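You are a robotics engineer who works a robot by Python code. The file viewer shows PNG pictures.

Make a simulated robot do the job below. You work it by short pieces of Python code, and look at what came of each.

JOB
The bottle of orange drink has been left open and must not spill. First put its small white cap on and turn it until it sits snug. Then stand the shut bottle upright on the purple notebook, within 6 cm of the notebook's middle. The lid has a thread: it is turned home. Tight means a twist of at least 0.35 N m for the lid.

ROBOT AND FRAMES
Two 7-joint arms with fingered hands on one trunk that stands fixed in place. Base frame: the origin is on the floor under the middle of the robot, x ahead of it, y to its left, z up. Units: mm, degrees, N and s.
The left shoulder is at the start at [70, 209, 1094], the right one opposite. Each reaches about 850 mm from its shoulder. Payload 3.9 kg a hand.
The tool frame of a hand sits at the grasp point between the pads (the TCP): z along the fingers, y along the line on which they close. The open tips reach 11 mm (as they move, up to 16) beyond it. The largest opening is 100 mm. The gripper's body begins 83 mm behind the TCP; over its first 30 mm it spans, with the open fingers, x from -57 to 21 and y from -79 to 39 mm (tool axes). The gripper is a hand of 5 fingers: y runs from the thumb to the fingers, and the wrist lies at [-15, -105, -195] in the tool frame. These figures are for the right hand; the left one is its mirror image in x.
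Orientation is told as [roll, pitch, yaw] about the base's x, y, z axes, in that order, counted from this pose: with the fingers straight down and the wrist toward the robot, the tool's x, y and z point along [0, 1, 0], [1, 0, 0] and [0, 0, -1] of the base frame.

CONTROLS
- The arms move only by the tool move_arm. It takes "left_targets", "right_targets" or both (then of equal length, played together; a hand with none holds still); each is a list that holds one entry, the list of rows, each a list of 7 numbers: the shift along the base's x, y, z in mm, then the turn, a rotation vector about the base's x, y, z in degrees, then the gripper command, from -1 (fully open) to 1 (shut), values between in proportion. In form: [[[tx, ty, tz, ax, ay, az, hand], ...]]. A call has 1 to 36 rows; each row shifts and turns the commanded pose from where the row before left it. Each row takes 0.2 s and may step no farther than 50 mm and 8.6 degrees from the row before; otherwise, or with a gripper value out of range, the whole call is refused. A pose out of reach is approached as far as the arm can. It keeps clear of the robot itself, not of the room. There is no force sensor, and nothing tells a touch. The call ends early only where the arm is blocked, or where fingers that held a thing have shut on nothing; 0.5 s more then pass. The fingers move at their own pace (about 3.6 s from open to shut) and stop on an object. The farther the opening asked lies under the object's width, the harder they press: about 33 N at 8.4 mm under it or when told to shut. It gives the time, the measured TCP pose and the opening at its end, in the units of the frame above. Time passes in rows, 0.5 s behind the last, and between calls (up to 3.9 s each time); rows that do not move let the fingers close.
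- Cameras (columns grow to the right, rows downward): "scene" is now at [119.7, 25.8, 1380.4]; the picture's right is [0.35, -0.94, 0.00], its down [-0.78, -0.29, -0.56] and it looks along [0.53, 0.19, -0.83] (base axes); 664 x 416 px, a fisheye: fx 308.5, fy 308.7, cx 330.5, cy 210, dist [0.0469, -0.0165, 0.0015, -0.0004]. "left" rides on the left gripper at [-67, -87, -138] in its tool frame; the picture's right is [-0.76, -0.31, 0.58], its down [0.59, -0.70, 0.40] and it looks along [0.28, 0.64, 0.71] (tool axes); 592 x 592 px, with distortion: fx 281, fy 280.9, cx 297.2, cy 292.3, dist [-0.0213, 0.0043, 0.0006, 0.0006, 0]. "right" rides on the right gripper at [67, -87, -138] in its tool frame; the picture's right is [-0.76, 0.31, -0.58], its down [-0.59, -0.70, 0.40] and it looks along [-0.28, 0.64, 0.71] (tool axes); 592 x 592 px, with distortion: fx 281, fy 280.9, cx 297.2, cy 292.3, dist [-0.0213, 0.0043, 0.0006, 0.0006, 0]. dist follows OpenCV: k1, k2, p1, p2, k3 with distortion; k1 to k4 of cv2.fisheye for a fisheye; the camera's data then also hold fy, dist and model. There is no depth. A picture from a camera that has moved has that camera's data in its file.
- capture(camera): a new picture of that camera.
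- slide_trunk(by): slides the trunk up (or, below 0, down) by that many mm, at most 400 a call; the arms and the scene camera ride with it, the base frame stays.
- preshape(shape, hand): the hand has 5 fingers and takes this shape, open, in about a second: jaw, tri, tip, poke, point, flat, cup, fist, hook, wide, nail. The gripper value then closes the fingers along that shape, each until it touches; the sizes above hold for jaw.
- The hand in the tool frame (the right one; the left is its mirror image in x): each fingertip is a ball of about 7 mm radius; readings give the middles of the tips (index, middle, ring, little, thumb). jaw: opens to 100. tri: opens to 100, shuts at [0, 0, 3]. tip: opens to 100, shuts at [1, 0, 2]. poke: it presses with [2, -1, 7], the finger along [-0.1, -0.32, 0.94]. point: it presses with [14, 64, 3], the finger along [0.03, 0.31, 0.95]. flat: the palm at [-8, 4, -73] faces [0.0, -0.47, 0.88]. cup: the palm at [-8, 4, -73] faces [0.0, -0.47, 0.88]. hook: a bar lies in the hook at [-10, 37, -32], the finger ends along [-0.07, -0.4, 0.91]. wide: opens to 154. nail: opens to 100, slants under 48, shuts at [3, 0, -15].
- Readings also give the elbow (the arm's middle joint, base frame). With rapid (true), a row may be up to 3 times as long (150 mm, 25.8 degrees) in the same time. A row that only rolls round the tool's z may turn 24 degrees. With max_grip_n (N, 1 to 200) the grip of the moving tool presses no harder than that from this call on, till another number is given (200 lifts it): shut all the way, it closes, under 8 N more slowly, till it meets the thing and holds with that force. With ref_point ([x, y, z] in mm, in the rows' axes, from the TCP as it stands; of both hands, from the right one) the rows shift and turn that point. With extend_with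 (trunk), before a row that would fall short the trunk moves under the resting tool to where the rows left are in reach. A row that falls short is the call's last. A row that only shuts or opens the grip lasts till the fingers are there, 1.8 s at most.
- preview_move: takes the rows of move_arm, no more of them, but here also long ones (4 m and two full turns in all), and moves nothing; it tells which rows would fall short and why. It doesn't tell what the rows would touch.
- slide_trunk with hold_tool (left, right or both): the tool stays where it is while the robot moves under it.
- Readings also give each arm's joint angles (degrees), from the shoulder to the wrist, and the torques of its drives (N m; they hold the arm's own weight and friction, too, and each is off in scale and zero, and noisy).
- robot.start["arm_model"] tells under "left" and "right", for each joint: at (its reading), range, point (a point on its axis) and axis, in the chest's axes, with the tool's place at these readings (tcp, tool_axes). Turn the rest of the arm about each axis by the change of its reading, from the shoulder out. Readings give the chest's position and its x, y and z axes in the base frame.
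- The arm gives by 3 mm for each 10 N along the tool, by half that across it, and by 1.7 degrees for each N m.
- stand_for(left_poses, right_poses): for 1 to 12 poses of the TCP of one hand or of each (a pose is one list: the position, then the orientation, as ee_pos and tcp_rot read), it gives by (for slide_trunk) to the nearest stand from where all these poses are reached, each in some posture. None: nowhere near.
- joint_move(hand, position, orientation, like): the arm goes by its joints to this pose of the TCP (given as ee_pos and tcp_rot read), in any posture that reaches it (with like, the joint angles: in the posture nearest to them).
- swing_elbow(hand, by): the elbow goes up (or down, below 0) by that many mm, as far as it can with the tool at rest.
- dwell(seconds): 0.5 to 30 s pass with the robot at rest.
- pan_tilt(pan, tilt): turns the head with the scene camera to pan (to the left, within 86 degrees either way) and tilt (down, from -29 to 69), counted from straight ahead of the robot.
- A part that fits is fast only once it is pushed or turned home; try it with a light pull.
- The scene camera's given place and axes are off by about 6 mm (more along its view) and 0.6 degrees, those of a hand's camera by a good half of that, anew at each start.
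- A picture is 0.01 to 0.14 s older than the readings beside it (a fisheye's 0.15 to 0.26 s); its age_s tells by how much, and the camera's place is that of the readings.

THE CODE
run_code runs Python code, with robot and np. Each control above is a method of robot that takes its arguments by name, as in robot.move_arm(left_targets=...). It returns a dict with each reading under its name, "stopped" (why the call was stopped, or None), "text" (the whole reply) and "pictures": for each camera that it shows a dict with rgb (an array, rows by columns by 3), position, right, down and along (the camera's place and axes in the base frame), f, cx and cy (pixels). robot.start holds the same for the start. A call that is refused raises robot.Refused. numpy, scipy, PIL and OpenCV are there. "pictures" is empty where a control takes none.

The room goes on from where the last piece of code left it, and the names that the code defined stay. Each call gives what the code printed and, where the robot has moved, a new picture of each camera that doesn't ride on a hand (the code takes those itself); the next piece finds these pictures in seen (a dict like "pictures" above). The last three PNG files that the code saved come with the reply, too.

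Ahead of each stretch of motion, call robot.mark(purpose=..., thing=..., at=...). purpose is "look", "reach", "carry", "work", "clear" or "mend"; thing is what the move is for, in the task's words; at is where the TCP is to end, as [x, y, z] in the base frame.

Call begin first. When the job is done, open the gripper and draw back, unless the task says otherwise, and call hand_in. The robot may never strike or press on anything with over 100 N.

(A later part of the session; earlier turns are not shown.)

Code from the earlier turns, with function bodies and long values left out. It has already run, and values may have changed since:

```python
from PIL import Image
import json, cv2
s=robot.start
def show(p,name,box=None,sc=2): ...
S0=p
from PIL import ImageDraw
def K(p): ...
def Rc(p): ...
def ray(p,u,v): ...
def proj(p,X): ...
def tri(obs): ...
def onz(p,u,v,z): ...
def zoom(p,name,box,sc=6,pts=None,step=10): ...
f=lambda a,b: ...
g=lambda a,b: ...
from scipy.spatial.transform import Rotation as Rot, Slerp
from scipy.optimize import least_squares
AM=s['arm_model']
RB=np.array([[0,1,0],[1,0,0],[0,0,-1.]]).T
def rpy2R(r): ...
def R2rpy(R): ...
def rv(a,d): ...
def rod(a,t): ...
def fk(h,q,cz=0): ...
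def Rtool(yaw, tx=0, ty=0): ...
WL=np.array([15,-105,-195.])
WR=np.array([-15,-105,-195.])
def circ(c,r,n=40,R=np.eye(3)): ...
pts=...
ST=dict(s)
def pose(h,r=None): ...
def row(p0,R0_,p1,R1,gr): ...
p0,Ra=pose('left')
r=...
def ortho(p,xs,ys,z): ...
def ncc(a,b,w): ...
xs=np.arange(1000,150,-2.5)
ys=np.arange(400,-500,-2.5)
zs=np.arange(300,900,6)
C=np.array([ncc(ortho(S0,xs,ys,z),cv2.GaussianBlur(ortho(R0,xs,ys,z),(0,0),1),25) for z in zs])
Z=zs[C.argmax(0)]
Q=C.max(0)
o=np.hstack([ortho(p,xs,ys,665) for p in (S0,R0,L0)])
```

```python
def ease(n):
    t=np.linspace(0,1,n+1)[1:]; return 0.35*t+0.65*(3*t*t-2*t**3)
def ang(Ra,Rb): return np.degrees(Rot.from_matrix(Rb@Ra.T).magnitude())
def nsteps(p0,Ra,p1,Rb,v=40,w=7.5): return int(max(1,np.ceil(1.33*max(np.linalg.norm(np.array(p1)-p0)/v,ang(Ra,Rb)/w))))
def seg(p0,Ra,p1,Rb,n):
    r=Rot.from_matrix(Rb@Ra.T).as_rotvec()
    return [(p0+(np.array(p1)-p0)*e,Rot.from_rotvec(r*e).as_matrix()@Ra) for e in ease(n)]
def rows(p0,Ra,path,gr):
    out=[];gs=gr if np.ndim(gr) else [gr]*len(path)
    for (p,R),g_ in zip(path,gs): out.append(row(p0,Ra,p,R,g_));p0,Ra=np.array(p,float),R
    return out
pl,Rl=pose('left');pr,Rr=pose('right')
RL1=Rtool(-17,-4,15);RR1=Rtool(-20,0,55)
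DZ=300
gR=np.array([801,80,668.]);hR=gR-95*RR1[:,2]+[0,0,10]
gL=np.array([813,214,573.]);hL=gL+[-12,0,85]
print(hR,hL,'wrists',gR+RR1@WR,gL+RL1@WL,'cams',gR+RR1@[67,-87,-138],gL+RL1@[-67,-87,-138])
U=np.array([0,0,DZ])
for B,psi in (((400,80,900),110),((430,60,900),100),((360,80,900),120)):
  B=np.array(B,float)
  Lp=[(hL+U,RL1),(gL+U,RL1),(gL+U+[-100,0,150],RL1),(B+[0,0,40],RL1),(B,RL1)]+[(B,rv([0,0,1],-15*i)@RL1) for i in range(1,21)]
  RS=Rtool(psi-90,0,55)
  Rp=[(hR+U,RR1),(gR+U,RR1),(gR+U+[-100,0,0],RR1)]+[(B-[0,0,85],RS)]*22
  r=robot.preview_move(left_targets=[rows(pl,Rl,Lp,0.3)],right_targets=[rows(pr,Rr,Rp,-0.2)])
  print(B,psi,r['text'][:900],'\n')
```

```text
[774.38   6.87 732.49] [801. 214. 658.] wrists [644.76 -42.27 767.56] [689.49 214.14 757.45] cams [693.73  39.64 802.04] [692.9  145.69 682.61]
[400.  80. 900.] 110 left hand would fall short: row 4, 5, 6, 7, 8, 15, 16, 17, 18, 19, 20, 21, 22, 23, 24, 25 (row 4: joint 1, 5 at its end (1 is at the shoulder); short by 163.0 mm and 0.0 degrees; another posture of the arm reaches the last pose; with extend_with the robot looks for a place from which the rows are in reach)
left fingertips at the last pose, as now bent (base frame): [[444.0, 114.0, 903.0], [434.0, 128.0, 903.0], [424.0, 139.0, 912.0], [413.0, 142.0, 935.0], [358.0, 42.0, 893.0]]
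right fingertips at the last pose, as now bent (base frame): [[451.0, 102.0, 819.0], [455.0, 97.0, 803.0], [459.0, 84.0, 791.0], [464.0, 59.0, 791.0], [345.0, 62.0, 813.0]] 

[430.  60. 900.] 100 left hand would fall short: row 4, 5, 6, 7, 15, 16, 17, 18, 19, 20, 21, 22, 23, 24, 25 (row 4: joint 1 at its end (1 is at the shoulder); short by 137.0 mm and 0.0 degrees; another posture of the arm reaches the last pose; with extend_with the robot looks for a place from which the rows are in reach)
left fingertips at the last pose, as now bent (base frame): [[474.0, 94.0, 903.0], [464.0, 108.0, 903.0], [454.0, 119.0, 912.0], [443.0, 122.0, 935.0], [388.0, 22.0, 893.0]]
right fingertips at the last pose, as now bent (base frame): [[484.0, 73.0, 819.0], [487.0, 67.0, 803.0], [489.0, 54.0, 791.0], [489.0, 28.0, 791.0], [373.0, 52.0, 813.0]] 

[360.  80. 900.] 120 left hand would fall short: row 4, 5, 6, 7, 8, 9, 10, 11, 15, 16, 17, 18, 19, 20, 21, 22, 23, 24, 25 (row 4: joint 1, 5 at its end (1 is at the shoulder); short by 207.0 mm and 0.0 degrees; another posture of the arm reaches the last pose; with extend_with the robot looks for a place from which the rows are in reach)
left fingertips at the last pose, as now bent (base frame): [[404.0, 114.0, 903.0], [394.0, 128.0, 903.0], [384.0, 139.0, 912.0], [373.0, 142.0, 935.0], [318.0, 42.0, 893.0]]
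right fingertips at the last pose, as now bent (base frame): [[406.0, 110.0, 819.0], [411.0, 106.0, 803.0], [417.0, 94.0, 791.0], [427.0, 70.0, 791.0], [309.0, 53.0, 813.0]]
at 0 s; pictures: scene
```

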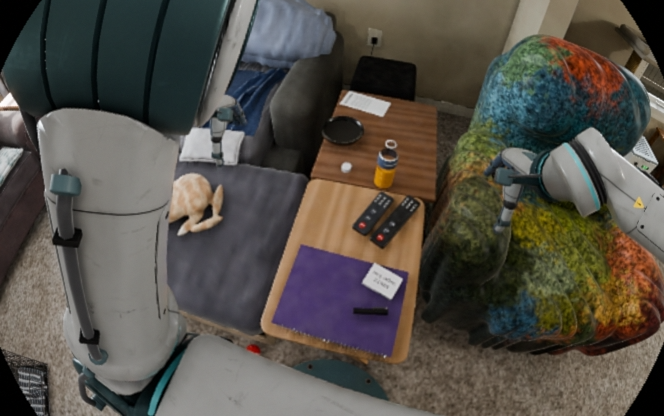

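```python
def sp1(a,u,v):
    u=u-a*(a@u);v=v-a*(a@v);return np.arctan2(a@np.cross(u,v),u@v)
def sp2(a1,a2,u,v):
    c=a1@a2;al=(c*(a2@u)-a1@v)/(c*c-1);be=(c*(a1@v)-a2@u)/(c*c-1);n=np.cross(a1,a2)
    g2=(u@u-al*al-be*be-2*al*be*c)/(n@n)
    if g2<0: return []
    return [(sp1(a1,z,v),sp1(a2,u,z)) for z in (al*a1+be*a2+np.sqrt(g2)*n,al*a1+be*a2-np.sqrt(g2)*n)]
def dec3(a1,a2,a3,R):
    out=[]
    for t1,t2 in sp2(a1,a2,a3,R@a3):
        M=(rod(a1,t1)@rod(a2,t2)).T@R;u=np.cross(a3,a2);out.append((t1,t2,sp1(a3,u,M@u)))
    return out
def ik(h,p,R,cz,sw):
    # sw: 0 elbow up, 90 elbow out, 180 down
    m=AM[h];P=m['P'];A=m['A'];S=P[1];W0=P[5];E0=P[3]
    T0=np.array(m['tool_axes']).T
    W=np.array(p)-[0,0,cz]+R@(T0.T@(W0-m['tcp']));d=np.linalg.norm(W-S)
    if 'tab' not in m:
        es=np.arange(10,150,.5);m['tab']=(es,np.array([np.linalg.norm(E0+rod(A[3],np.radians(e-m['at'][3]))@(W0-E0)-S) for e in es]))
    es,ds=m['tab']
    if d>ds[0]: return []
    e=np.interp(d,ds[::-1],es[::-1]);R4=rod(A[3],np.radians(e-m['at'][3]));W1=E0+R4@(W0-E0)
    def fr(u,v):
        u=u/np.linalg.norm(u);v=v-u*(u@v);v/=np.linalg.norm(v);return np.array([u,v,np.cross(u,v)]).T
    u=(W-S)/d;up=np.array([0,0,1.])-u*u[2];up/=np.linalg.norm(up)
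    v=rod(u,np.radians(-sw if h=='left' else sw))@up
    Rs=fr(u,v)@fr(W1-S,E0-S).T
    out=[]
    for a in dec3(A[0],A[1],A[2],Rs):
        for b in dec3(A[4],A[5],A[6],(Rs@R4).T@R@T0.T):
            q=np.array(m['at'])+np.degrees([*a,0,*b]);q[3]=e;q=(q+180)%360-180
            rg=np.array(m['range']);mg=np.minimum(q-rg[:,0],rg[:,1]-q).min()
            if mg>0: out.append((q,mg))
    return out
for sw in (-30,0,30,60,90):
    print('cap',sw,[q.round() for q,_ in ik('left',gL,RL1,794,sw)])
for sw in (0,30,60,90):
    print('bottle',sw,[q.round() for q,_ in ik('right',gR,RR1,794,sw)])
for B,cz in (((430,90,900),1094),((500,130,900),1094)):
  for sw in (30,60,90):
    print(B,sw)
    for yaw in range(90,-301,-30):
        print('  ',yaw,[q.round().astype(int).tolist() for q,_ in ik('left',B,Rtool(yaw,-4,15),cz,sw) if abs(q[1])<90])
```

```text
cap -30 [array([100.,  -7., -29.,  29.,  49., -38., -25.]), array([ 100.,   -7.,  -29.,   29., -150.,   38.,  136.])]
cap 0 [array([102.,   0.,  -0.,  29.,   9., -35., -13.])]
cap 30 [array([100.,   8.,  29.,  29., -30., -38.,  -0.]), array([100.,   8.,  29.,  29., 131.,  38., 161.])]
cap 60 [array([ 94.,  14.,  59.,  29., -63., -44.,   8.]), array([ 94.,  14.,  59.,  29.,  94.,  44., 165.])]
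cap 90 [array([ 87.,  16.,  90.,  29., -90., -52.,  11.]), array([ 87.,  16.,  90.,  29.,  63.,  52., 163.])]
bottle 0 [array([113., -15.,   6.,  46.,  71., -12.,  -3.]), array([ 113.,  -15.,    6.,   46., -115.,   12.,  171.])]
bottle 30 [array([109.,  -3.,  33.,  46., -30.,  -8.,  68.]), array([ 109.,   -3.,   33.,   46.,  147.,    8., -116.])]
bottle 60 [array([100.,   5.,  60.,  46., -83., -19.,  99.]), array([100.,   5.,  60.,  46.,  88.,  19., -90.])]
bottle 90 [array([  88.,    9.,   89.,   46., -103.,  -31.,   98.]), array([ 88.,   9.,  89.,  46.,  61.,  31., -98.])]
(430, 90, 900) 30
   90 [[133, 1, 42, 97, 92, 116, -73]]
   60 [[138, 3, 45, 110, -34, -103, 164], [138, 3, 45, 110, 81, 103, -80]]
   30 [[144, 8, 45, 125, -59, -87, 146], [144, 8, 45, 125, 70, 87, -85]]
   0 [[151, 16, 40, 137, -87, -67, 126], [151, 16, 40, 137, 56, 67, -91]]
   -30 [[159, 24, 27, 143, -119, -40, 105], [159, 24, 27, 143, 41, 40, -95]]
   -60 [[162, 28, 14, 140, 4, 7, -75]]
   -90 [[158, 28, 10, 129, 39, -26, -121], [158, 28, 10, 129, -155, 26, 46]]
   -120 [[149, 27, 14, 115, 32, -56, -121]]
   -150 [[139, 22, 21, 101, 29, -82, -124], [139, 22, 21, 101, 162, 82, 9]]
   -180 [[132, 15, 28, 90, 27, -104, -130], [132, 15, 28, 90, 142, 104, -15]]
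   -210 [[128, 8, 33, 85, 21, -118, -140], [128, 8, 33, 85, 121, 118, -40]]
   -240 [[129, 3, 37, 87, 8, -122, -156], [129, 3, 37, 87, 104, 122, -60]]
   -270 [[133, 1, 42, 97, 92, 116, -73]]
   -300 [[138, 3, 45, 110, -34, -103, 164], [138, 3, 45, 110, 81, 103, -80]]
(430, 90, 900) 60
   90 [[114, 16, 63, 97, -10, -147, -145], [114, 16, 63, 97, 51, 147, -83]]
   60 [[117, 19, 64, 110, -33, -137, -170], [117, 19, 64, 110, 43, 137, -94]]
   30 [[120, 25, 63, 125, -60, -121, 161], [120, 25, 63, 125, 37, 121, -103]]
   0 [[127, 36, 57, 137, -87, -98, 128], [127, 36, 57, 137, 33, 98, -112]]
   -30 [[138, 48, 44, 143, -109, -65, 90], [138, 48, 44, 143, 36, 65, -125]]
   -60 [[148, 55, 29, 140, -104, -31, 35], [148, 55, 29, 140, 60, 31, -160]]
   -90 [[146, 56, 28, 129, -36, -30, -57], [146, 56, 28, 129, 129, 30, 108]]
   -120 [[134, 51, 37, 115, -8, -57, -89], [134, 51, 37, 115, 141, 57, 60]]
   -150 [[123, 42, 47, 101, 2, -86, -101], [123, 42, 47, 101, 132, 86, 30]]
   -180 [[115, 32, 54, 90, 8, -112, -108], [115, 32, 54, 90, 115, 112, -1]]
   -210 [[112, 23, 58, 85, 10, -133, -115], [112, 23, 58, 85, 91, 133, -33]]
   -240 [[112, 18, 61, 87, 5, -146, -125], [112, 18, 61, 87, 68, 146, -63]]
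   -270 [[114, 16, 63, 97, -10, -147, -145], [114, 16, 63, 97, 51, 147, -83]]
   -300 [[117, 19, 64, 110, -33, -137, -170], [117, 19, 64, 110, 43, 137, -94]]
(430, 90, 900) 90
   90 []
   60 []
   30 []
   0 [[89, 45, 89, 137, -87, -129, 129], [89, 45, 89, 137, 1, 129, -143]]
   -30 [[89, 61, 88, 143, -107, -90, 80], [89, 61, 88, 143, 20, 90, -153]]
   -60 [[89, 73, 89, 140, -98, -59, 27]]
   -90 [[88, 72, 90, 129, -62, -56, -29], [88, 72, 90, 129, 88, 56, 122]]
   -120 [[89, 64, 90, 115, -33, -75, -61], [89, 64, 90, 115, 104, 75, 76]]
   -150 [[89, 52, 90, 101, -16, -102, -76], [89, 52, 90, 101, 101, 102, 40]]
   -180 [[89, 39, 90, 90, -2, -131, -81], [89, 39, 90, 90, 83, 131, 3]]
   -210 []
   -240 []
   -270 []
   -300 []
(500, 130, 900) 30
   90 [[127, 3, 37, 84, 84, 118, -85]]
   60 [[134, 6, 38, 100, -40, -101, 153], [134, 6, 38, 100, 77, 101, -89]]
   30 [[142, 12, 37, 116, -66, -81, 133], [142, 12, 37, 116, 68, 81, -93]]
   0 [[149, 19, 30, 128, -93, -58, 114], [149, 19, 30, 128, 56, 58, -97]]
   -30 [[155, 25, 19, 132, -122, -28, 92], [155, 25, 19, 132, 44, 28, -102]]
   -60 [[156, 28, 10, 126, 45, -5, -116], [156, 28, 10, 126, -137, 5, 61]]
   -90 [[150, 29, 9, 113, 34, -38, -114]]
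   -120 [[140, 27, 15, 97, 32, -68, -117]]
   -150 [[129, 21, 22, 81, 33, -97, -121], [129, 21, 22, 81, 154, 97, 1]]
   -180 [[122, 14, 27, 69, 33, -120, -127], [122, 14, 27, 69, 130, 120, -29]]
   -210 [[119, 7, 31, 65, 26, -134, -139], [119, 7, 31, 65, 107, 134, -58]]
   -240 [[122, 3, 34, 70, 8, -132, -161], [122, 3, 34, 70, 92, 132, -77]]
   -270 [[127, 3, 37, 84, 84, 118, -85]]
   -300 [[134, 6, 38, 100, -40, -101, 153], [134, 6, 38, 100, 77, 101, -89]]
(500, 130, 900) 60
   90 [[111, 17, 61, 84, -17, -149, -157], [111, 17, 61, 84, 42, 149, -98]]
   60 [[115, 22, 61, 100, 39, 132, -104]]
   30 [[120, 30, 58, 116, -71, -112, 144], [120, 30, 58, 116, 36, 112, -110]]
   0 [[128, 41, 51, 128, -95, -86, 111], [128, 41, 51, 128, 35, 86, -118]]
   -30 [[138, 51, 38, 132, -109, -53, 73], [138, 51, 38, 132, 43, 53, -135]]
   -60 [[144, 55, 29, 126, -83, -26, 6]]
   -90 [[138, 54, 32, 113, -21, -39, -70], [138, 54, 32, 113, 138, 39, 90]]
   -120 [[125, 48, 42, 97, -2, -70, -92], [125, 48, 42, 97, 140, 70, 49]]
   -150 [[115, 38, 51, 81, 8, -101, -101], [115, 38, 51, 81, 126, 101, 17]]
   -180 [[109, 27, 56, 69, 15, -129, -107], [109, 27, 56, 69, 102, 129, -19]]
   -210 [[107, 19, 58, 65, 18, -152, -112], [107, 19, 58, 65, 71, 152, -59]]
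   -240 [[108, 16, 60, 70, 8, -159, -128], [108, 16, 60, 70, 48, 159, -88]]
   -270 [[111, 17, 61, 84, -17, -149, -157], [111, 17, 61, 84, 42, 149, -98]]
   -300 [[115, 22, 61, 100, 39, 132, -104]]
(500, 130, 900) 90
   90 []
   60 []
   30 [[89, 38, 89, 116, -68, -148, 156], [89, 38, 89, 116, -9, 148, -144]]
   0 [[89, 51, 89, 128, -98, -112, 108], [89, 51, 89, 128, 9, 112, -145]]
   -30 [[89, 65, 89, 132, -107, -78, 63], [89, 65, 89, 132, 29, 78, -161]]
   -60 [[88, 71, 90, 126, -88, -55, 9], [88, 71, 90, 126, 63, 55, 160]]
   -90 [[88, 68, 90, 113, -51, -60, -42], [88, 68, 90, 113, 97, 60, 106]]
   -120 [[89, 58, 90, 97, -26, -85, -68], [89, 58, 90, 97, 105, 85, 62]]
   -150 [[89, 45, 90, 81, -9, -115, -79], [89, 45, 90, 81, 94, 115, 24]]
   -180 [[89, 33, 90, 69, 8, -150, -79], [89, 33, 90, 69, 65, 150, -23]]
   -210 []
   -240 []
   -270 []
   -300 []
at 0 s; pictures: none, as the robot has not moved
```

```python
LOG=[]
def up(r,quiet=False):
    ST.update({k:v for k,v in r.items() if k not in('pictures','text')});LOG.append(dict(ST))
    if not quiet:
        print('t',ST['time_s'],'stopped',r['stopped'],'chest',ST['chest position'])
        for h in('left','right'): print(h,ST[h+'_ee_pos'],ST[h+'_tcp_rot'],'open',ST[h+'_opening'],'q',ST[h+'_joint angles'],'tau',ST[h+'_joint torques'],'elbow',ST[h+'_elbow'])
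    return r
PICS={'S0':S0,'L0':L0,'R0':R0}
for k_,c in (('S0','scene'),('L0','left'),('R0','right')): PICS[k_]['cam']=c;PICS[k_]['st']=dict(ST)
def snap(i,cams=('scene','left','right')):
    for c in cams:
        r=robot.capture(camera=c);q=r['pictures'][c];q['cam']=c
        q['st']={**ST,**{k:v for k,v in r.items() if k not in('pictures','text')}};PICS[c[0].upper()+str(i)]=q
robot.mark(purpose='reach',thing='small white cap',at=gL.tolist())
up(robot.preshape(shape='tri',hand='left'),True);print(ST['left_fingertips'])
up(robot.joint_move(hand='left',position=(hL+U).tolist(),orientation=R2rpy(RL1).tolist(),like=[100,14,55,33,-60,-48,8]))
robot.mark(purpose='reach',thing='bottle of orange drink',at=gR.tolist())
pr,Rr=pose('right');n=nsteps(pr,Rr,hR+U,RR1)
up(robot.move_arm(right_targets=[rows(pr,Rr,seg(pr,Rr,hR+U,RR1,n),-1)]))
snap(1)
show(PICS['L1'],'a.png',None,1.6);show(PICS['R1'],'b.png',None,1.6)
```

```text
[[-8.1, 55.7, -0.2], [8.4, 57.2, 3.7], [23.8, -14.7, -35.9], [33.7, -14.2, -43.1], [-0.5, -57.4, 3.0]]
t 4.2 stopped None chest [0.5, -0.4, 1093.9]
left [800.6, 212.9, 957.9] [15.1, -4.0, -17.1] open 99.9 q [105.9, 18.3, 56.5, 39.0, -60.4, -50.8, 13.6] tau [19.56, -0.88, 5.85, -5.84, -0.06, 0.47, -0.09] elbow [345.2, 273.9, 1154.8]
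right [479.5, -137.9, 990.1] [0.0, 0.1, 9.1] open 99.5 q [147.0, 57.8, 47.2, 129.5, 65.4, 68.7, -137.9] tau [11.2, -4.76, 7.09, -4.19, -0.57, -0.54, 0.14] elbow [180.6, -445.2, 1225.7]
t 7.2 stopped None chest [0.4, -0.6, 1093.9]
left [800.4, 212.7, 958.4] [15.0, -4.1, -16.9] open 99.9 q [105.9, 18.3, 56.4, 39.0, -60.3, -50.9, 13.6] tau [18.88, -0.38, 5.77, -5.39, -0.17, 0.59, -0.06] elbow [345.2, 273.9, 1154.8]
right [775.1, 5.2, 1032.0] [55.2, -0.2, -20.0] open 99.5 q [105.3, 24.5, 70.2, 66.3, 75.7, 27.2, -91.1] tau [21.97, -0.64, 7.51, -2.9, -0.24, -0.9, 0.02] elbow [337.1, -306.6, 1157.3]
at 7 s; pictures: scene, a.png, b.png
```

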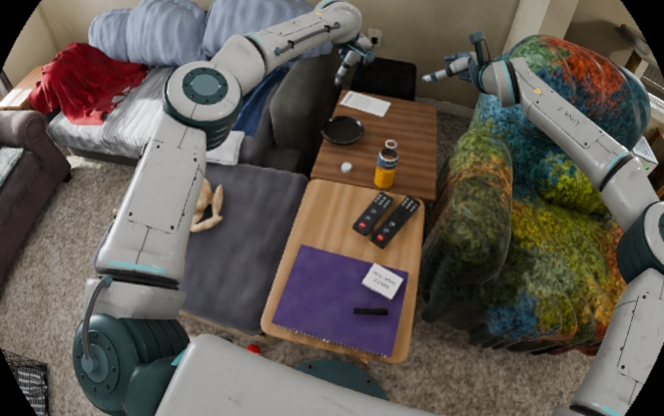

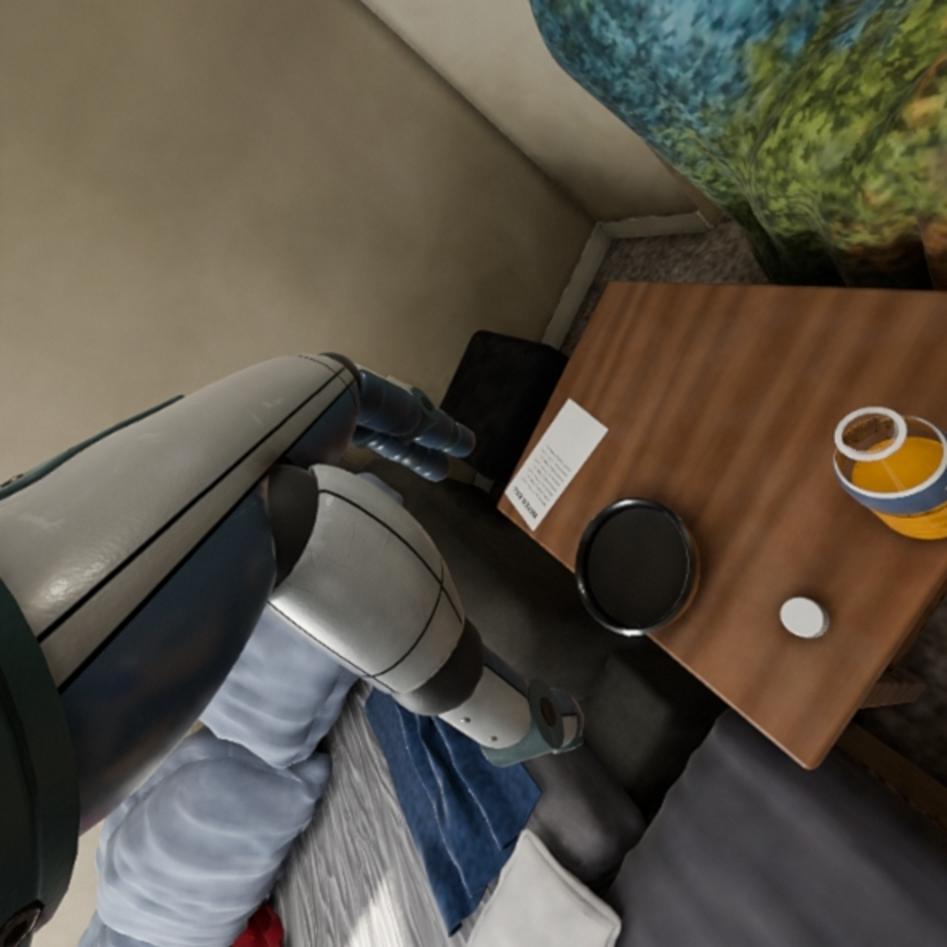

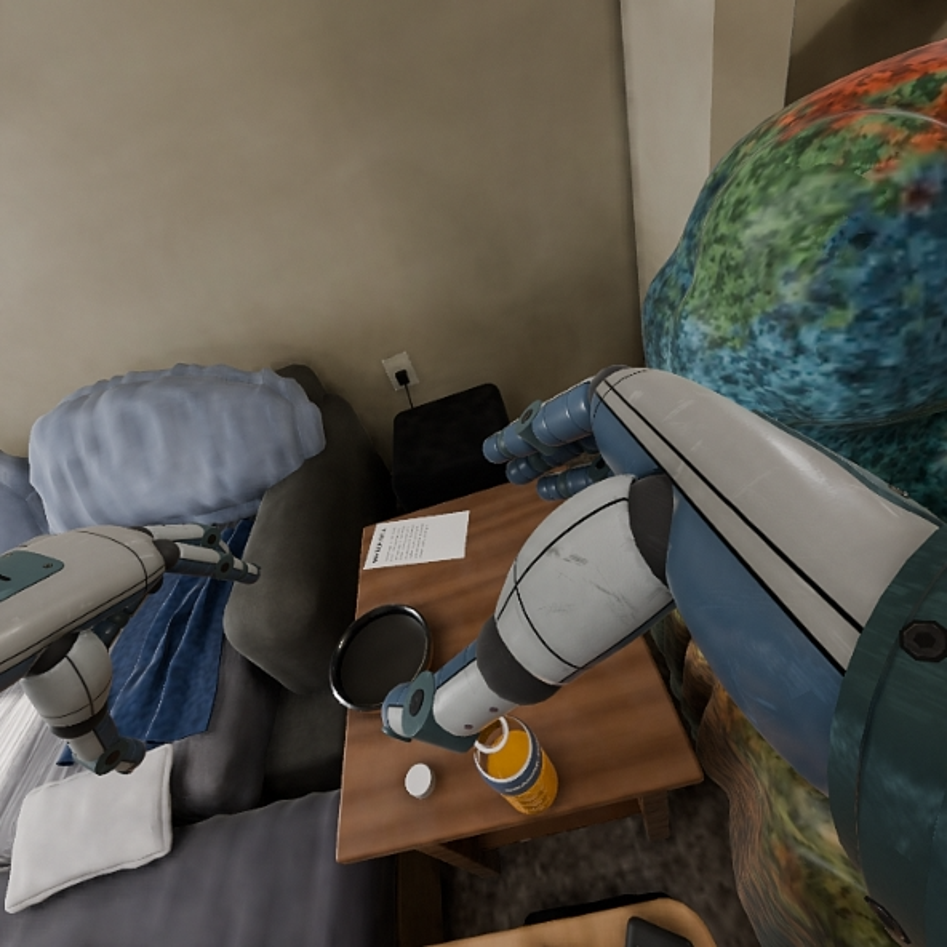

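```python
OBS={
'ring':{'L0':(495.8,107.2),'R0':(212.4,182),'S0':(390.5,143.6),'L1':f(870,434)},
'cap':{'L0':(430.5,218.3),'R0':(145.4,183.8),'S0':(346.2,165.7),'L1':f(801,617),'R1':f(418,779)},
'tNL':{'L0':f(642,437),'R0':f(129,262),'S0':g(243,428),'L1':f(811,768),'R1':f(336,863)},
'tFL':{'L0':f(511,261),'R0':f(343,167),'S0':g(368,80),'L1':f(497,507),'R1':f(364,527)},
'tFR':{'L0':f(703,95),'R0':f(493,310),'S0':g(748,147),'L1':f(610,281)},
'tNR':{'R0':f(384,463),'S0':g(742,527),'R1':f(704,780)},
'p1':{'L0':f(631,217),'R0':f(387,262),'S0':g(533,187),'L1':f(608,429),'R1':f(465,557)},
'p2':{'L0':f(613,187),'R0':f(417,252),'S0':g(565,131),'L1':f(569,399),'R1':f(469,510)},
'p3':{'L0':f(522,250),'R0':f(353,177),'S0':g(398,83),'L1':f(505,493),'R1':f(377,524)},
'p4':{'L0':f(532,282),'R0':f(317,182),'S0':g(360,134),'L1':f(533,531),'R1':f(363,569)},
'plug':{'L0':f(463,165),'R0':f(467,146),'S0':(374.5,40.3),'R1':f(402,377)},
'nbFL':{'L0':f(917,626),'S0':g(205,699)},
'nbFR':{'R0':f(177,613),'S0':g(634,808)},
'red1':{'R0':f(127,427),'S0':g(449,622)},
'red2':{'R0':f(157,483),'S0':g(521,669)},
'm1':{'R0':f(136,630),'S0':g(612,836)},
'm2':{'R0':f(77,547),'S0':g(498,771)},
'm3':{'R0':f(44,687),'S0':g(565,915)},
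}
def sheet(items,name,r=9,sc=7,cols=10):
    n=len(items);w=(2*r+1)*sc;im=Image.new('RGB',(cols*w,((n-1)//cols+1)*w))
    for i,(lab,pk,(u,v)) in enumerate(items):
        M=np.array([[1/sc,0,u-(w-1)/2/sc],[0,1/sc,v-(w-1)/2/sc]])
        t=cv2.warpAffine(PICS[pk]['rgb'],M,(w,w),flags=cv2.INTER_CUBIC|cv2.WARP_INVERSE_MAP)
        t=Image.fromarray((255*(t/255.)**.7).astype(np.uint8));d=ImageDraw.Draw(t);c=(w-1)/2
        d.ellipse([c-1.5,c-1.5,c+1.5,c+1.5],fill=(0,255,0));d.text((2,2),lab+' '+pk,fill=(0,255,255));d.rectangle([0,0,w,w],outline=(0,0,0))
        im.paste(t,(i%cols*w,i//cols*w))
    im.save(name)
sheet([(n,k_,uv) for n in OBS for k_,uv in OBS[n].items()],'a.png')
```

```text
at 7 s; pictures: a.png
```

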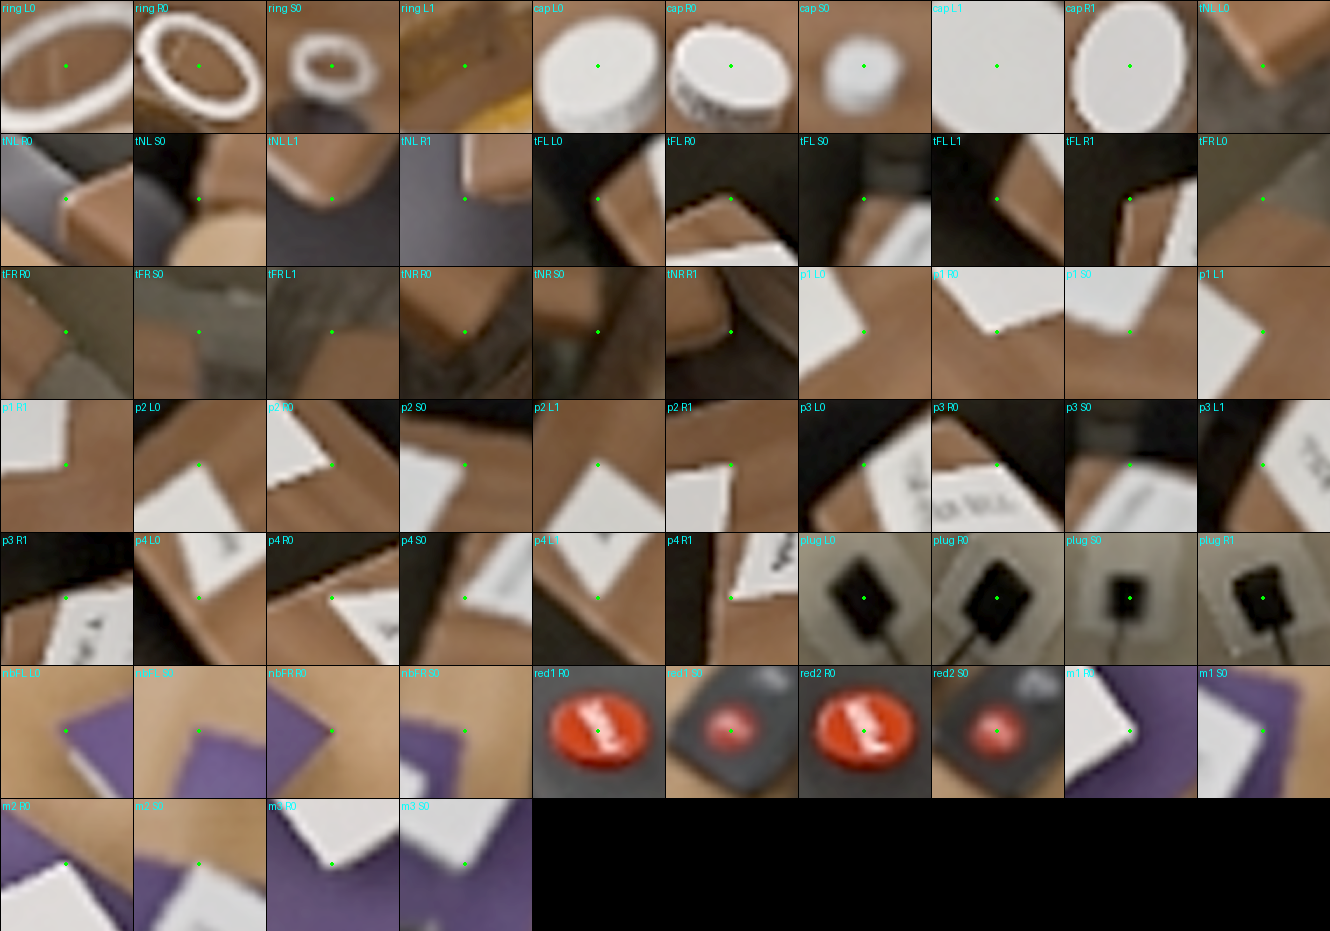

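```python
def nud(n,k_,du,dv): u,v=OBS[n][k_];OBS[n][k_]=(u+du,v+dv)
nud('tNL','L0',0,1.5);nud('tNL','R0',-.6,0);nud('tNL','L1',-1.5,1);nud('tNR','S0',0,-2);nud('nbFL','L0',-.5,-.4);nud('m1','R0',1,0);nud('m3','R0',0,.6);nud('m3','S0',0,1);nud('p2','L0',0,-.4);nud('p2','L1',0,-.5);nud('p1','R1',0,.5);nud('cap','R0',0,-.3)
MOUNT={c:np.zeros(6) for c in('scene','left','right')};PERP={}
def adj(p,x):
    q=dict(p);R=Rc(p);u,_,vt=np.linalg.svd(R);R=u@vt;q['position']=p['position']+R@x[:3];R=R@Rot.from_rotvec(np.radians(x[3:])).as_matrix()
    q['right'],q['down'],q['along']=R.T;return q
def C_(k_): return adj(PICS[k_],MOUNT[PICS[k_]['cam']]+PERP.get(k_,0))
def fproj(p,X):
    c=(np.atleast_2d(X)-p['position'])@Rc(p);x=c[:,0]/c[:,2];y=c[:,1]/c[:,2];r2=x*x+y*y;d=p['dist']
    if p['model']=='fisheye':
        r=np.sqrt(r2)+1e-12;t=np.arctan(r);sc=t*(1+d[0]*t**2+d[1]*t**4+d[2]*t**6+d[3]*t**8)/r;x,y=x*sc,y*sc
    else:
        sc=1+d[0]*r2+d[1]*r2*r2;x,y=x*sc+2*d[2]*x*y+d[3]*(r2+2*x*x),y*sc+d[2]*(r2+2*y*y)+2*d[3]*x*y
    return np.c_[x*p['f']+p['cx'],y*p['fy']+p['cy']]
PLANES=[['tNL','tFL','tFR','tNR','p1','p2','p3','p4'],['nbFL','nbFR'],['m1','m2','m3']]
def BA(verbose=True):
    global PT
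    names=list(OBS);pk=sorted({k_ for n in OBS for k_ in OBS[n]});cams=list(MOUNT)
    X0=np.array([tri([(C_(k_),*uv) for k_,uv in OBS[n].items()])[0] for n in names])
    idx={k_:([i for i,n in enumerate(names) if k_ in OBS[n]],np.array([OBS[n][k_] for n in names if k_ in OBS[n]])) for k_ in pk}
    sg=np.array([[4,4,7,.45,.45,.45],[2.2,2.2,3.5,.25,.25,.25],[2.2,2.2,3.5,.25,.25,.25]])
    def un(x): return x[:18].reshape(3,6),x[18:18+6*len(pk)].reshape(-1,6),x[18+6*len(pk):].reshape(-1,3)
    def res(x):
        M,E,X=un(x);r=[]
        for j,k_ in enumerate(pk): r.append(((fproj(adj(PICS[k_],M[cams.index(PICS[k_]['cam'])]+E[j]),X[idx[k_][0]])-idx[k_][1])/.45).ravel())
        r.append((M/sg).ravel());r.append((E/[.3,.3,.3,.07,.07,.07]).ravel())
        for pl_ in PLANES:
            z=X[[names.index(n) for n in pl_],2];r.append((z-z.mean())/.7)
        return np.concatenate(r)
    o=least_squares(res,np.r_[np.zeros(18+6*len(pk)),X0.ravel()],loss='soft_l1',f_scale=1.5)
    M,E,X=un(o.x);sd=un(np.sqrt(np.diag(np.linalg.inv(o.jac.T@o.jac))))
    for c,m,s_ in zip(cams,M,sd[0]): MOUNT[c]=m;print(c,m,s_)
    for k_,e in zip(pk,E): PERP[k_]=e
    PT=dict(zip(names,X))
    if verbose:
        for i,n in enumerate(names): print(n,X[i].round(1),sd[2][i].round(1),{k_:round(float(np.linalg.norm(fproj(C_(k_),X[i])[0]-uv)),1) for k_,uv in OBS[n].items()})
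BA()
zoom(PICS['R1'],'a.png',(240,535,470,592),5)
zoom(PICS['L0'],'b.png',(410,140,592,440),4)
zoom(PICS['S1'],'c.png',(300,0,540,125),5)
```

```text
scene [ 8.38  3.98 10.29 -0.37 -0.09  0.5 ] [3.3  2.71 3.33 0.17 0.21 0.2 ]
left [ 0.2  -0.22  4.26 -0.23 -0.    0.47] [1.76 1.65 3.08 0.12 0.16 0.17]
right [ 1.48  0.38 -1.62 -0.22 -0.19  0.17] [1.53 1.38 2.64 0.12 0.13 0.16]
ring [807.7  79.7 730.9] [3.1 1.7 3.4] {'L0': 0.2, 'R0': 0.4, 'S0': 0.2, 'L1': 0.1}
cap [819.6 217.8 566.4] [3.2 2.3 3.9] {'L0': 0.4, 'R0': 0.5, 'S0': 0.1, 'L1': 0.0, 'R1': 0.5}
tNL [748.5 323.6 547.8] [2.9 2.8 4.2] {'L0': 2.4, 'R0': 0.6, 'S0': 0.8, 'L1': 0.3, 'R1': 0.1}
tFL [1282.3  384.5  547.8] [5.7 3.7 4.2] {'L0': 0.2, 'R0': 0.7, 'S0': 1.1, 'L1': 0.2, 'R1': 0.6}
tFR [1324.8  -47.   548.2] [6.1 2.1 4.2] {'L0': 0.6, 'R0': 0.4, 'S0': 0.3, 'L1': 0.4}
tNR [ 794.8 -106.5  548.5] [3.1 1.8 4.2] {'R0': 1.0, 'S0': 0.7, 'R1': 0.5}
p1 [1155.   164.   548.1] [4.9 2.4 4.2] {'L0': 0.3, 'R0': 0.9, 'S0': 0.2, 'L1': 0.0, 'R1': 0.7}
p2 [1264.8  154.   548.1] [5.5 2.5 4.2] {'L0': 0.4, 'R0': 0.6, 'S0': 0.1, 'L1': 0.2, 'R1': 0.2}
p3 [1283.7  354.6  548.1] [5.7 3.5 4.2] {'L0': 0.7, 'R0': 0.7, 'S0': 0.3, 'L1': 0.3, 'R1': 0.3}
p4 [1175.4  364.4  548.2] [5.  3.4 4.2] {'L0': 0.2, 'R0': 0.2, 'S0': 0.3, 'L1': 0.1, 'R1': 0.4}
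plug [2018.   411.2  475.5] [16.7  5.8  7.6] {'L0': 0.0, 'R0': 0.4, 'S0': 0.4, 'R1': 0.3}
nbFL [437.5 217.2 669.4] [2.3 2.2 4.5] {'L0': 0.0, 'S0': 0.1}
nbFR [454.5 -61.3 669.4] [2.5 1.7 4.6] {'R0': 0.2, 'S0': 0.3}
red1 [540.6  87.  677.5] [3.1 2.3 5.4] {'R0': 0.1, 'S0': 0.3}
red2 [520.7  32.  678.4] [3.  2.  5.7] {'R0': 0.1, 'S0': 0.3}
m1 [427.8 -50.8 679.8] [2.4 1.7 4.8] {'R0': 0.0, 'S0': 0.1}
m2 [446.2  26.8 679.8] [2.5 1.8 4.8] {'R0': 0.1, 'S0': 0.3}
m3 [369.8 -36.9 679.6] [2.2 1.7 4.8] {'R0': 0.1, 'S0': 0.4}
at 7 s; pictures: a.png, b.png, c.png
```

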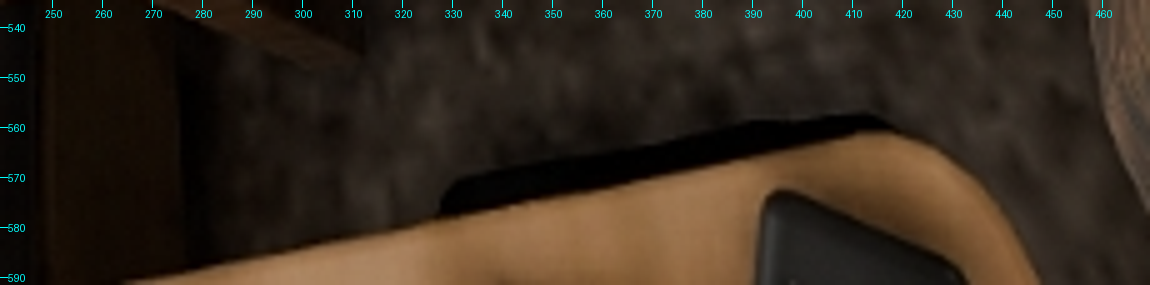

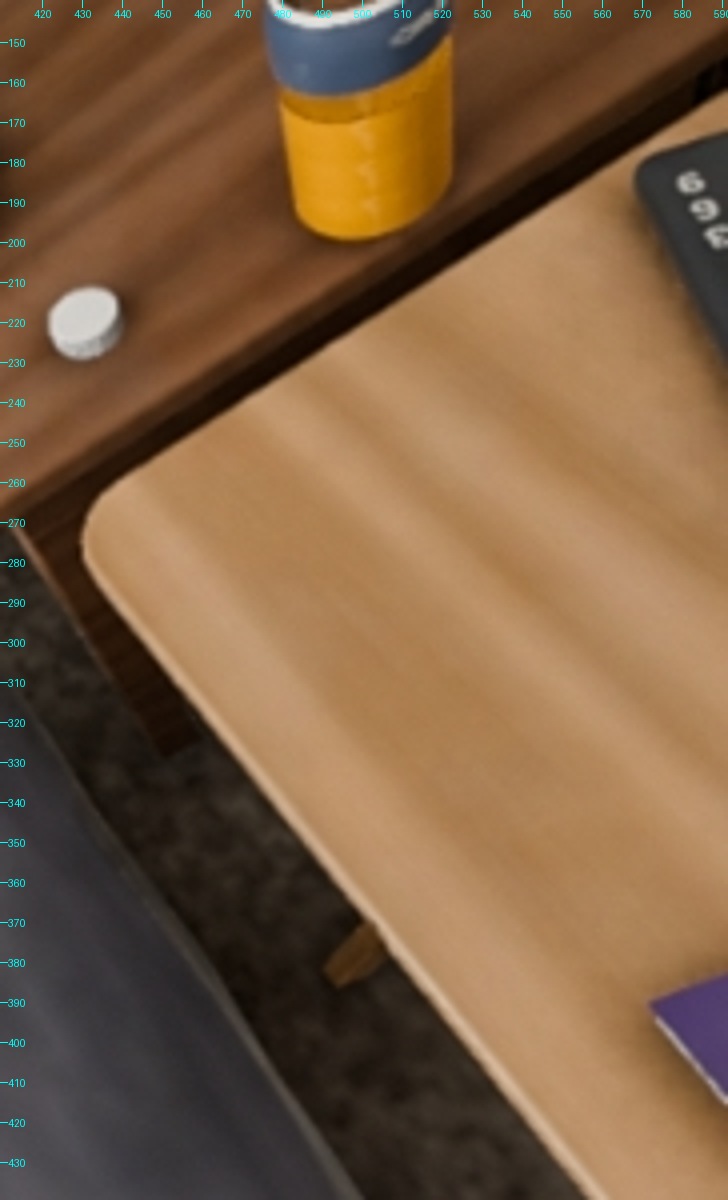

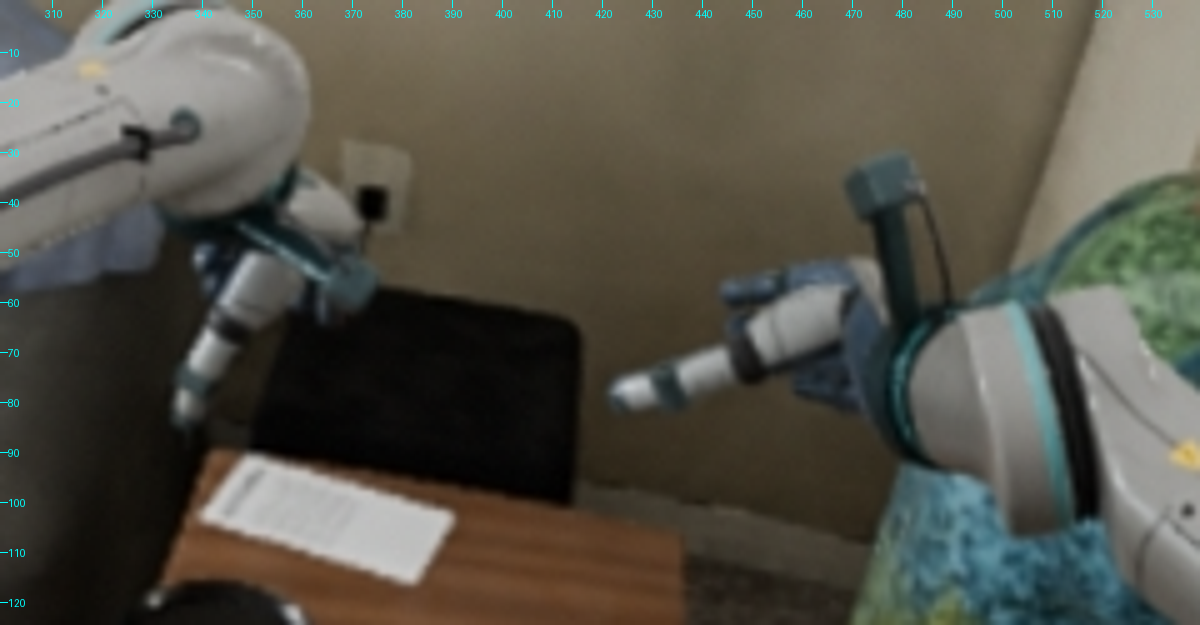

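```python
for z in (650,660,670):
    print(z,'R1',onz(C_('R1'),265,590.5,z),onz(C_('R1'),328,577.8,z),onz(C_('R1'),410,561,z),onz(C_('R1'),433,570,z),onz(C_('R1'),447,591,z),'L0',onz(C_('L0'),440,259,z),onz(C_('L0'),520,208,z),onz(C_('L0'),591,161.5,z))
print('remote corner',onz(C_('R1'),395,573,677),onz(C_('R1'),430,588,677))
# fingertip check of mounts
for k_,h in (('L1','left'),('R1','right')):
    p_,R_=pose(h,PICS[k_]['st']);T=p_+np.array(PICS[k_]['st'][h+'_fingertips'])@R_.T
    print(k_,fproj(C_(k_),T[[0,1,4]]).round(1).tolist())
def ball(p,c,r=7,n=24):
    d=c-p['position'];d/=np.linalg.norm(d);a=np.cross(d,[0,0,1.]);a/=np.linalg.norm(a);return circ(c,r,n,np.array([a,np.cross(d,a),d]).T)
def tips(h,st=None):
    st=st or ST;p_,R_=pose(h,st);return p_+np.array(st[h+'_fingertips'])@R_.T
zoom(C_('L1'),'a.png',(210,215,380,490),4,np.vstack([ball(C_('L1'),c) for c in tips('left')[[0,1,4]]]))
zoom(C_('R1'),'b.png',(0,230,380,500),3,np.vstack([ball(C_('R1'),c) for c in np.vstack([tips('left')[[0,1,4]],tips('right')])]))
capT=np.array([819.6,217.8,561.])
for tx,ty in ((-4,15),(-6,10),(-8,8),(-8,12),(-10,8),(-10,0),(-6,-8),(-4,-12),(-8,-5)):
  for dy in (0,12):
    w=Rtool(0,tx,ty)@WL;yaw=-np.degrees(np.arctan2(-w[1],-w[0]))+dy;R=Rtool(yaw,tx,ty)
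    T=np.array([[-8,24,5],[8,24,8],[0,-25,7]])@R.T
    print(tx,ty,round(yaw),'wrist',(capT+R@WL).round(),'d',np.linalg.norm(capT+R@WL-[70.5,208.2,785]).round(),'cam',(capT+R@[-67,-87,-138]).round(),'tips h',(T[:,2]-T[:,2].min()+7).round(1))
```

```text
650 R1 [676.8 167.2 650. ] [686.5  78.6 650. ] [698.2 -30.4 650. ] [688.9 -55.4 650. ] [670.5 -64.8 650. ] L0 [669.3 252.  650. ] [682.9 122.9 650. ] [695.   23.9 650. ]
660 R1 [676.6 163.3 660. ] [686.1  76.4 660. ] [697.6 -30.5 660. ] [688.4 -55.  660. ] [670.4 -64.2 660. ] L0 [663.2 252.8 660. ] [676.5 126.6 660. ] [688.3  29.9 660. ]
670 R1 [676.4 159.3 670. ] [685.8  74.2 670. ] [697.  -30.6 670. ] [688.  -54.6 670. ] [670.3 -63.7 670. ] L0 [657.2 253.5 670. ] [670.1 130.3 670. ] [681.7  35.8 670. ]
remote corner [686.9 -10.2 677. ] [673.2 -45.9 677. ]
L1 [[284.5, 277.2], [270.7, 291.8], [345.8, 450.3]]
R1 [[310.0, 275.7], [323.5, 290.8], [251.7, 439.7]]
-4 15 -17 wrist [696. 218. 745.] d 627.0 cam [700. 149. 671.] tips h [10.3 11.5  7. ]
-4 15 -5 wrist [699. 192. 745.] d 630.0 cam [716. 126. 671.] tips h [10.3 11.5  7. ]
-6 10 -9 wrist [693. 218. 744.] d 624.0 cam [708. 144. 675.] tips h [12.7 12.5  7. ]
-6 10 3 wrist [696. 192. 744.] d 627.0 cam [725. 122. 675.] tips h [12.7 12.5  7. ]
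-8 8 -5 wrist [688. 218. 740.] d 619.0 cam [708. 142. 675.] tips h [14.7 13.9  7. ]
-8 8 7 wrist [691. 190. 740.] d 622.0 cam [726. 121. 675.] tips h [14.7 13.9  7. ]
-8 12 -11 wrist [686. 218. 738.] d 617.0 cam [700. 145. 669.] tips h [14.1 14.5  7. ]
-8 12 1 wrist [689. 190. 738.] d 621.0 cam [718. 122. 669.] tips h [14.1 14.5  7. ]
-10 8 -5 wrist [682. 218. 735.] d 613.0 cam [705. 142. 671.] tips h [16.4 15.6  7. ]
-10 8 7 wrist [685. 189. 735.] d 617.0 cam [723. 120. 671.] tips h [16.4 15.6  7. ]
-10 0 6 wrist [682. 218. 735.] d 613.0 cam [718. 139. 682.] tips h [17.5 14.5  7. ]
-10 0 18 wrist [685. 189. 735.] d 616.0 cam [736. 120. 682.] tips h [17.5 14.5  7. ]
-6 -8 19 wrist [688. 218. 740.] d 620.0 cam [738. 141. 697.] tips h [15.2 10.   7. ]
-6 -8 31 wrist [691. 191. 740.] d 623.0 cam [756. 125. 697.] tips h [15.2 10.   7. ]
-4 -12 25 wrist [689. 218. 741.] d 621.0 cam [747. 143. 703.] tips h [14.   7.8  7. ]
-4 -12 37 wrist [692. 191. 741.] d 624.0 cam [764. 130. 703.] tips h [14.   7.8  7. ]
-8 -5 14 wrist [685. 218. 737.] d 616.0 cam [730. 139. 691.] tips h [16.5 12.1  7. ]
-8 -5 26 wrist [688. 190. 737.] d 619.0 cam [748. 122. 691.] tips h [16.5 12.1  7. ]
at 7 s; pictures: a.png, b.png
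```

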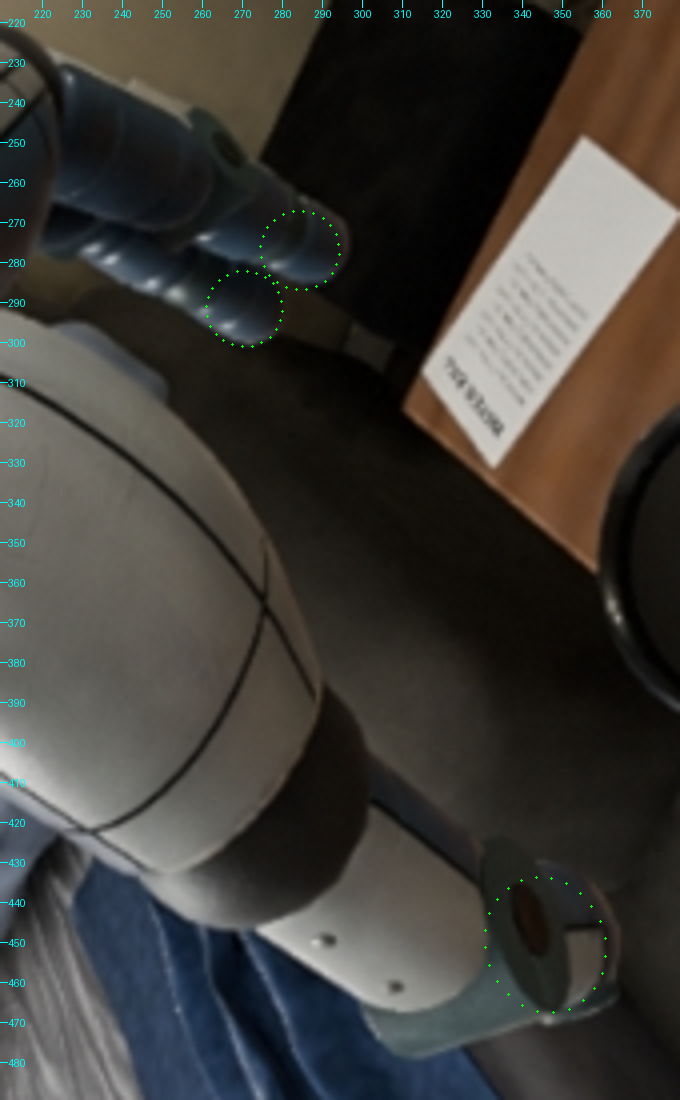

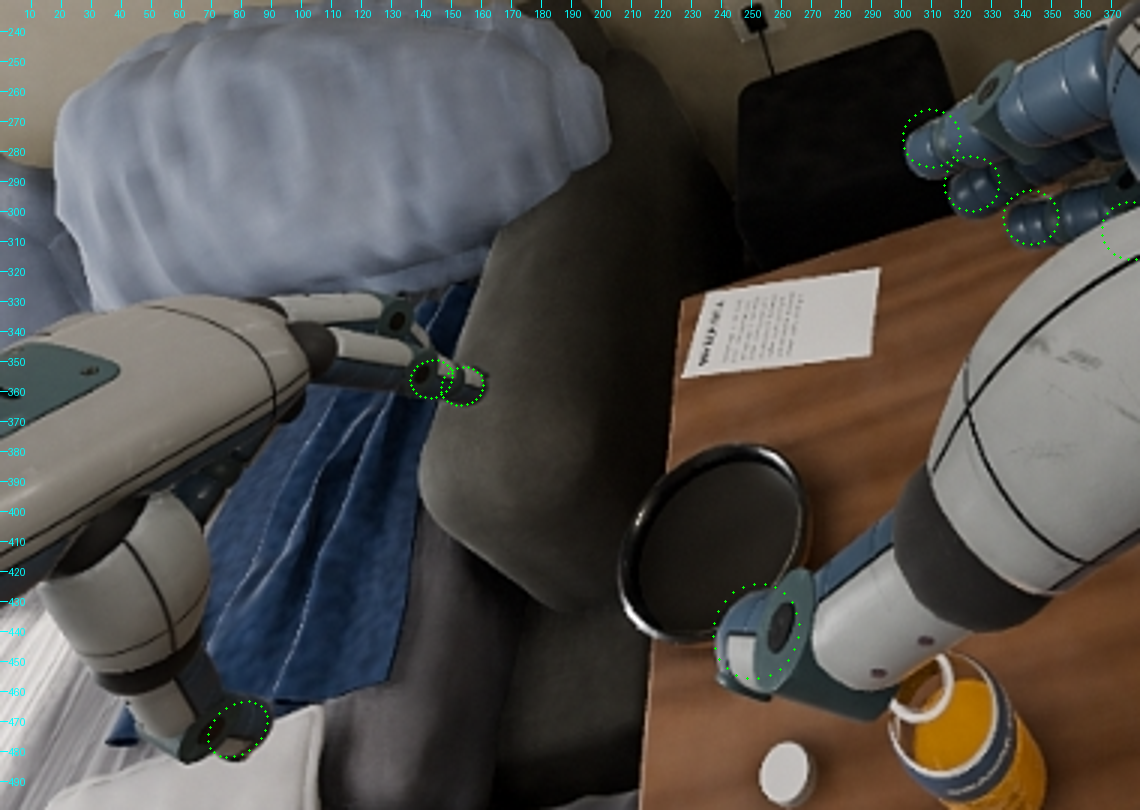

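```python
robot.mark(purpose='reach',thing='small white cap and bottle of orange drink',at=[820,218,561])
up(robot.slide_trunk(by=-305))
snap(2)
show(PICS['L2'],'a.png',None,1.6);show(PICS['R2'],'b.png',None,1.6)
for k_ in('L2','R2','S2'):
    print(k_,{n:fproj(C_(k_),PT[n])[0].round(1).tolist() for n in PT})
```

```text
t 11.4 stopped None chest [0.1, 0.8, 790.0]
left [801.1, 214.6, 654.0] [15.0, -4.1, -16.9] open 99.9 q [105.2, 18.8, 58.7, 39.1, -62.4, -51.6, 14.1] tau [18.67, -0.33, 5.59, -4.84, -0.26, 0.62, -0.05] elbow [345.0, 279.3, 847.6]
right [774.9, 5.0, 727.7] [55.0, -0.1, -20.1] open 99.5 q [104.6, 24.7, 71.5, 66.4, 74.5, 28.0, -91.3] tau [21.22, -0.54, 7.49, -3.05, -0.35, -1.01, 0.13] elbow [337.0, -303.8, 851.7]
L2 {'ring': [308.3, -5.5], 'cap': [370.4, 355.1], 'tNL': [368.0, 526.0], 'tFL': [212.4, 286.4], 'tFR': [293.3, 100.4], 'tNR': [759.7, -104.1], 'p1': [275.4, 211.8], 'p2': [258.9, 195.2], 'p3': [217.4, 275.0], 'p4': [225.7, 301.5], 'plug': [196.8, 224.8], 'nbFL': [-4.2, -136.4], 'nbFR': [-103.6, 360.9], 'red1': [-215.3, 162.8], 'red2': [-160.4, 290.3], 'm1': [-54.3, 328.5], 'm2': [-51.0, 244.2], 'm3': [-14.7, 279.7]}
R2 {'ring': [197.2, 325.7], 'cap': [170.2, 425.1], 'tNL': [83.7, 504.7], 'tFL': [174.3, 258.4], 'tFR': [332.9, 203.5], 'tNR': [451.6, 409.8], 'p1': [245.9, 265.9], 'p2': [254.9, 238.0], 'p3': [184.4, 255.0], 'p4': [167.8, 282.3], 'plug': [225.1, 183.4], 'nbFL': [21551373523.7, -41587341923.7], 'nbFR': [-6244.9, -20269.6], 'red1': [-1262.7, 6613.6], 'red2': [-8069.9, 282587.1], 'm1': [-454.5, -2608.9], 'm2': [416.9, -33631.5], 'm3': [100.7, -748.9]}
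S2 {'ring': [407.4, 51.5], 'cap': [349.7, 92.8], 'tNL': [304.7, 105.0], 'tFL': [344.1, 28.7], 'tFR': [452.7, 46.4], 'tNR': [463.2, 133.0], 'p1': [392.1, 51.4], 'p2': [400.3, 40.3], 'p3': [351.4, 29.5], 'p4': [340.4, 39.6], 'plug': [377.9, -3.9], 'nbFL': [286.0, 163.5], 'nbFR': [446.4, 200.2], 'red1': [374.3, 139.0], 'red2': [401.4, 153.8], 'm1': [439.9, 207.6], 'm2': [395.4, 185.1], 'm3': [425.1, 235.9]}
at 11 s; pictures: scene, a.png, b.png
```

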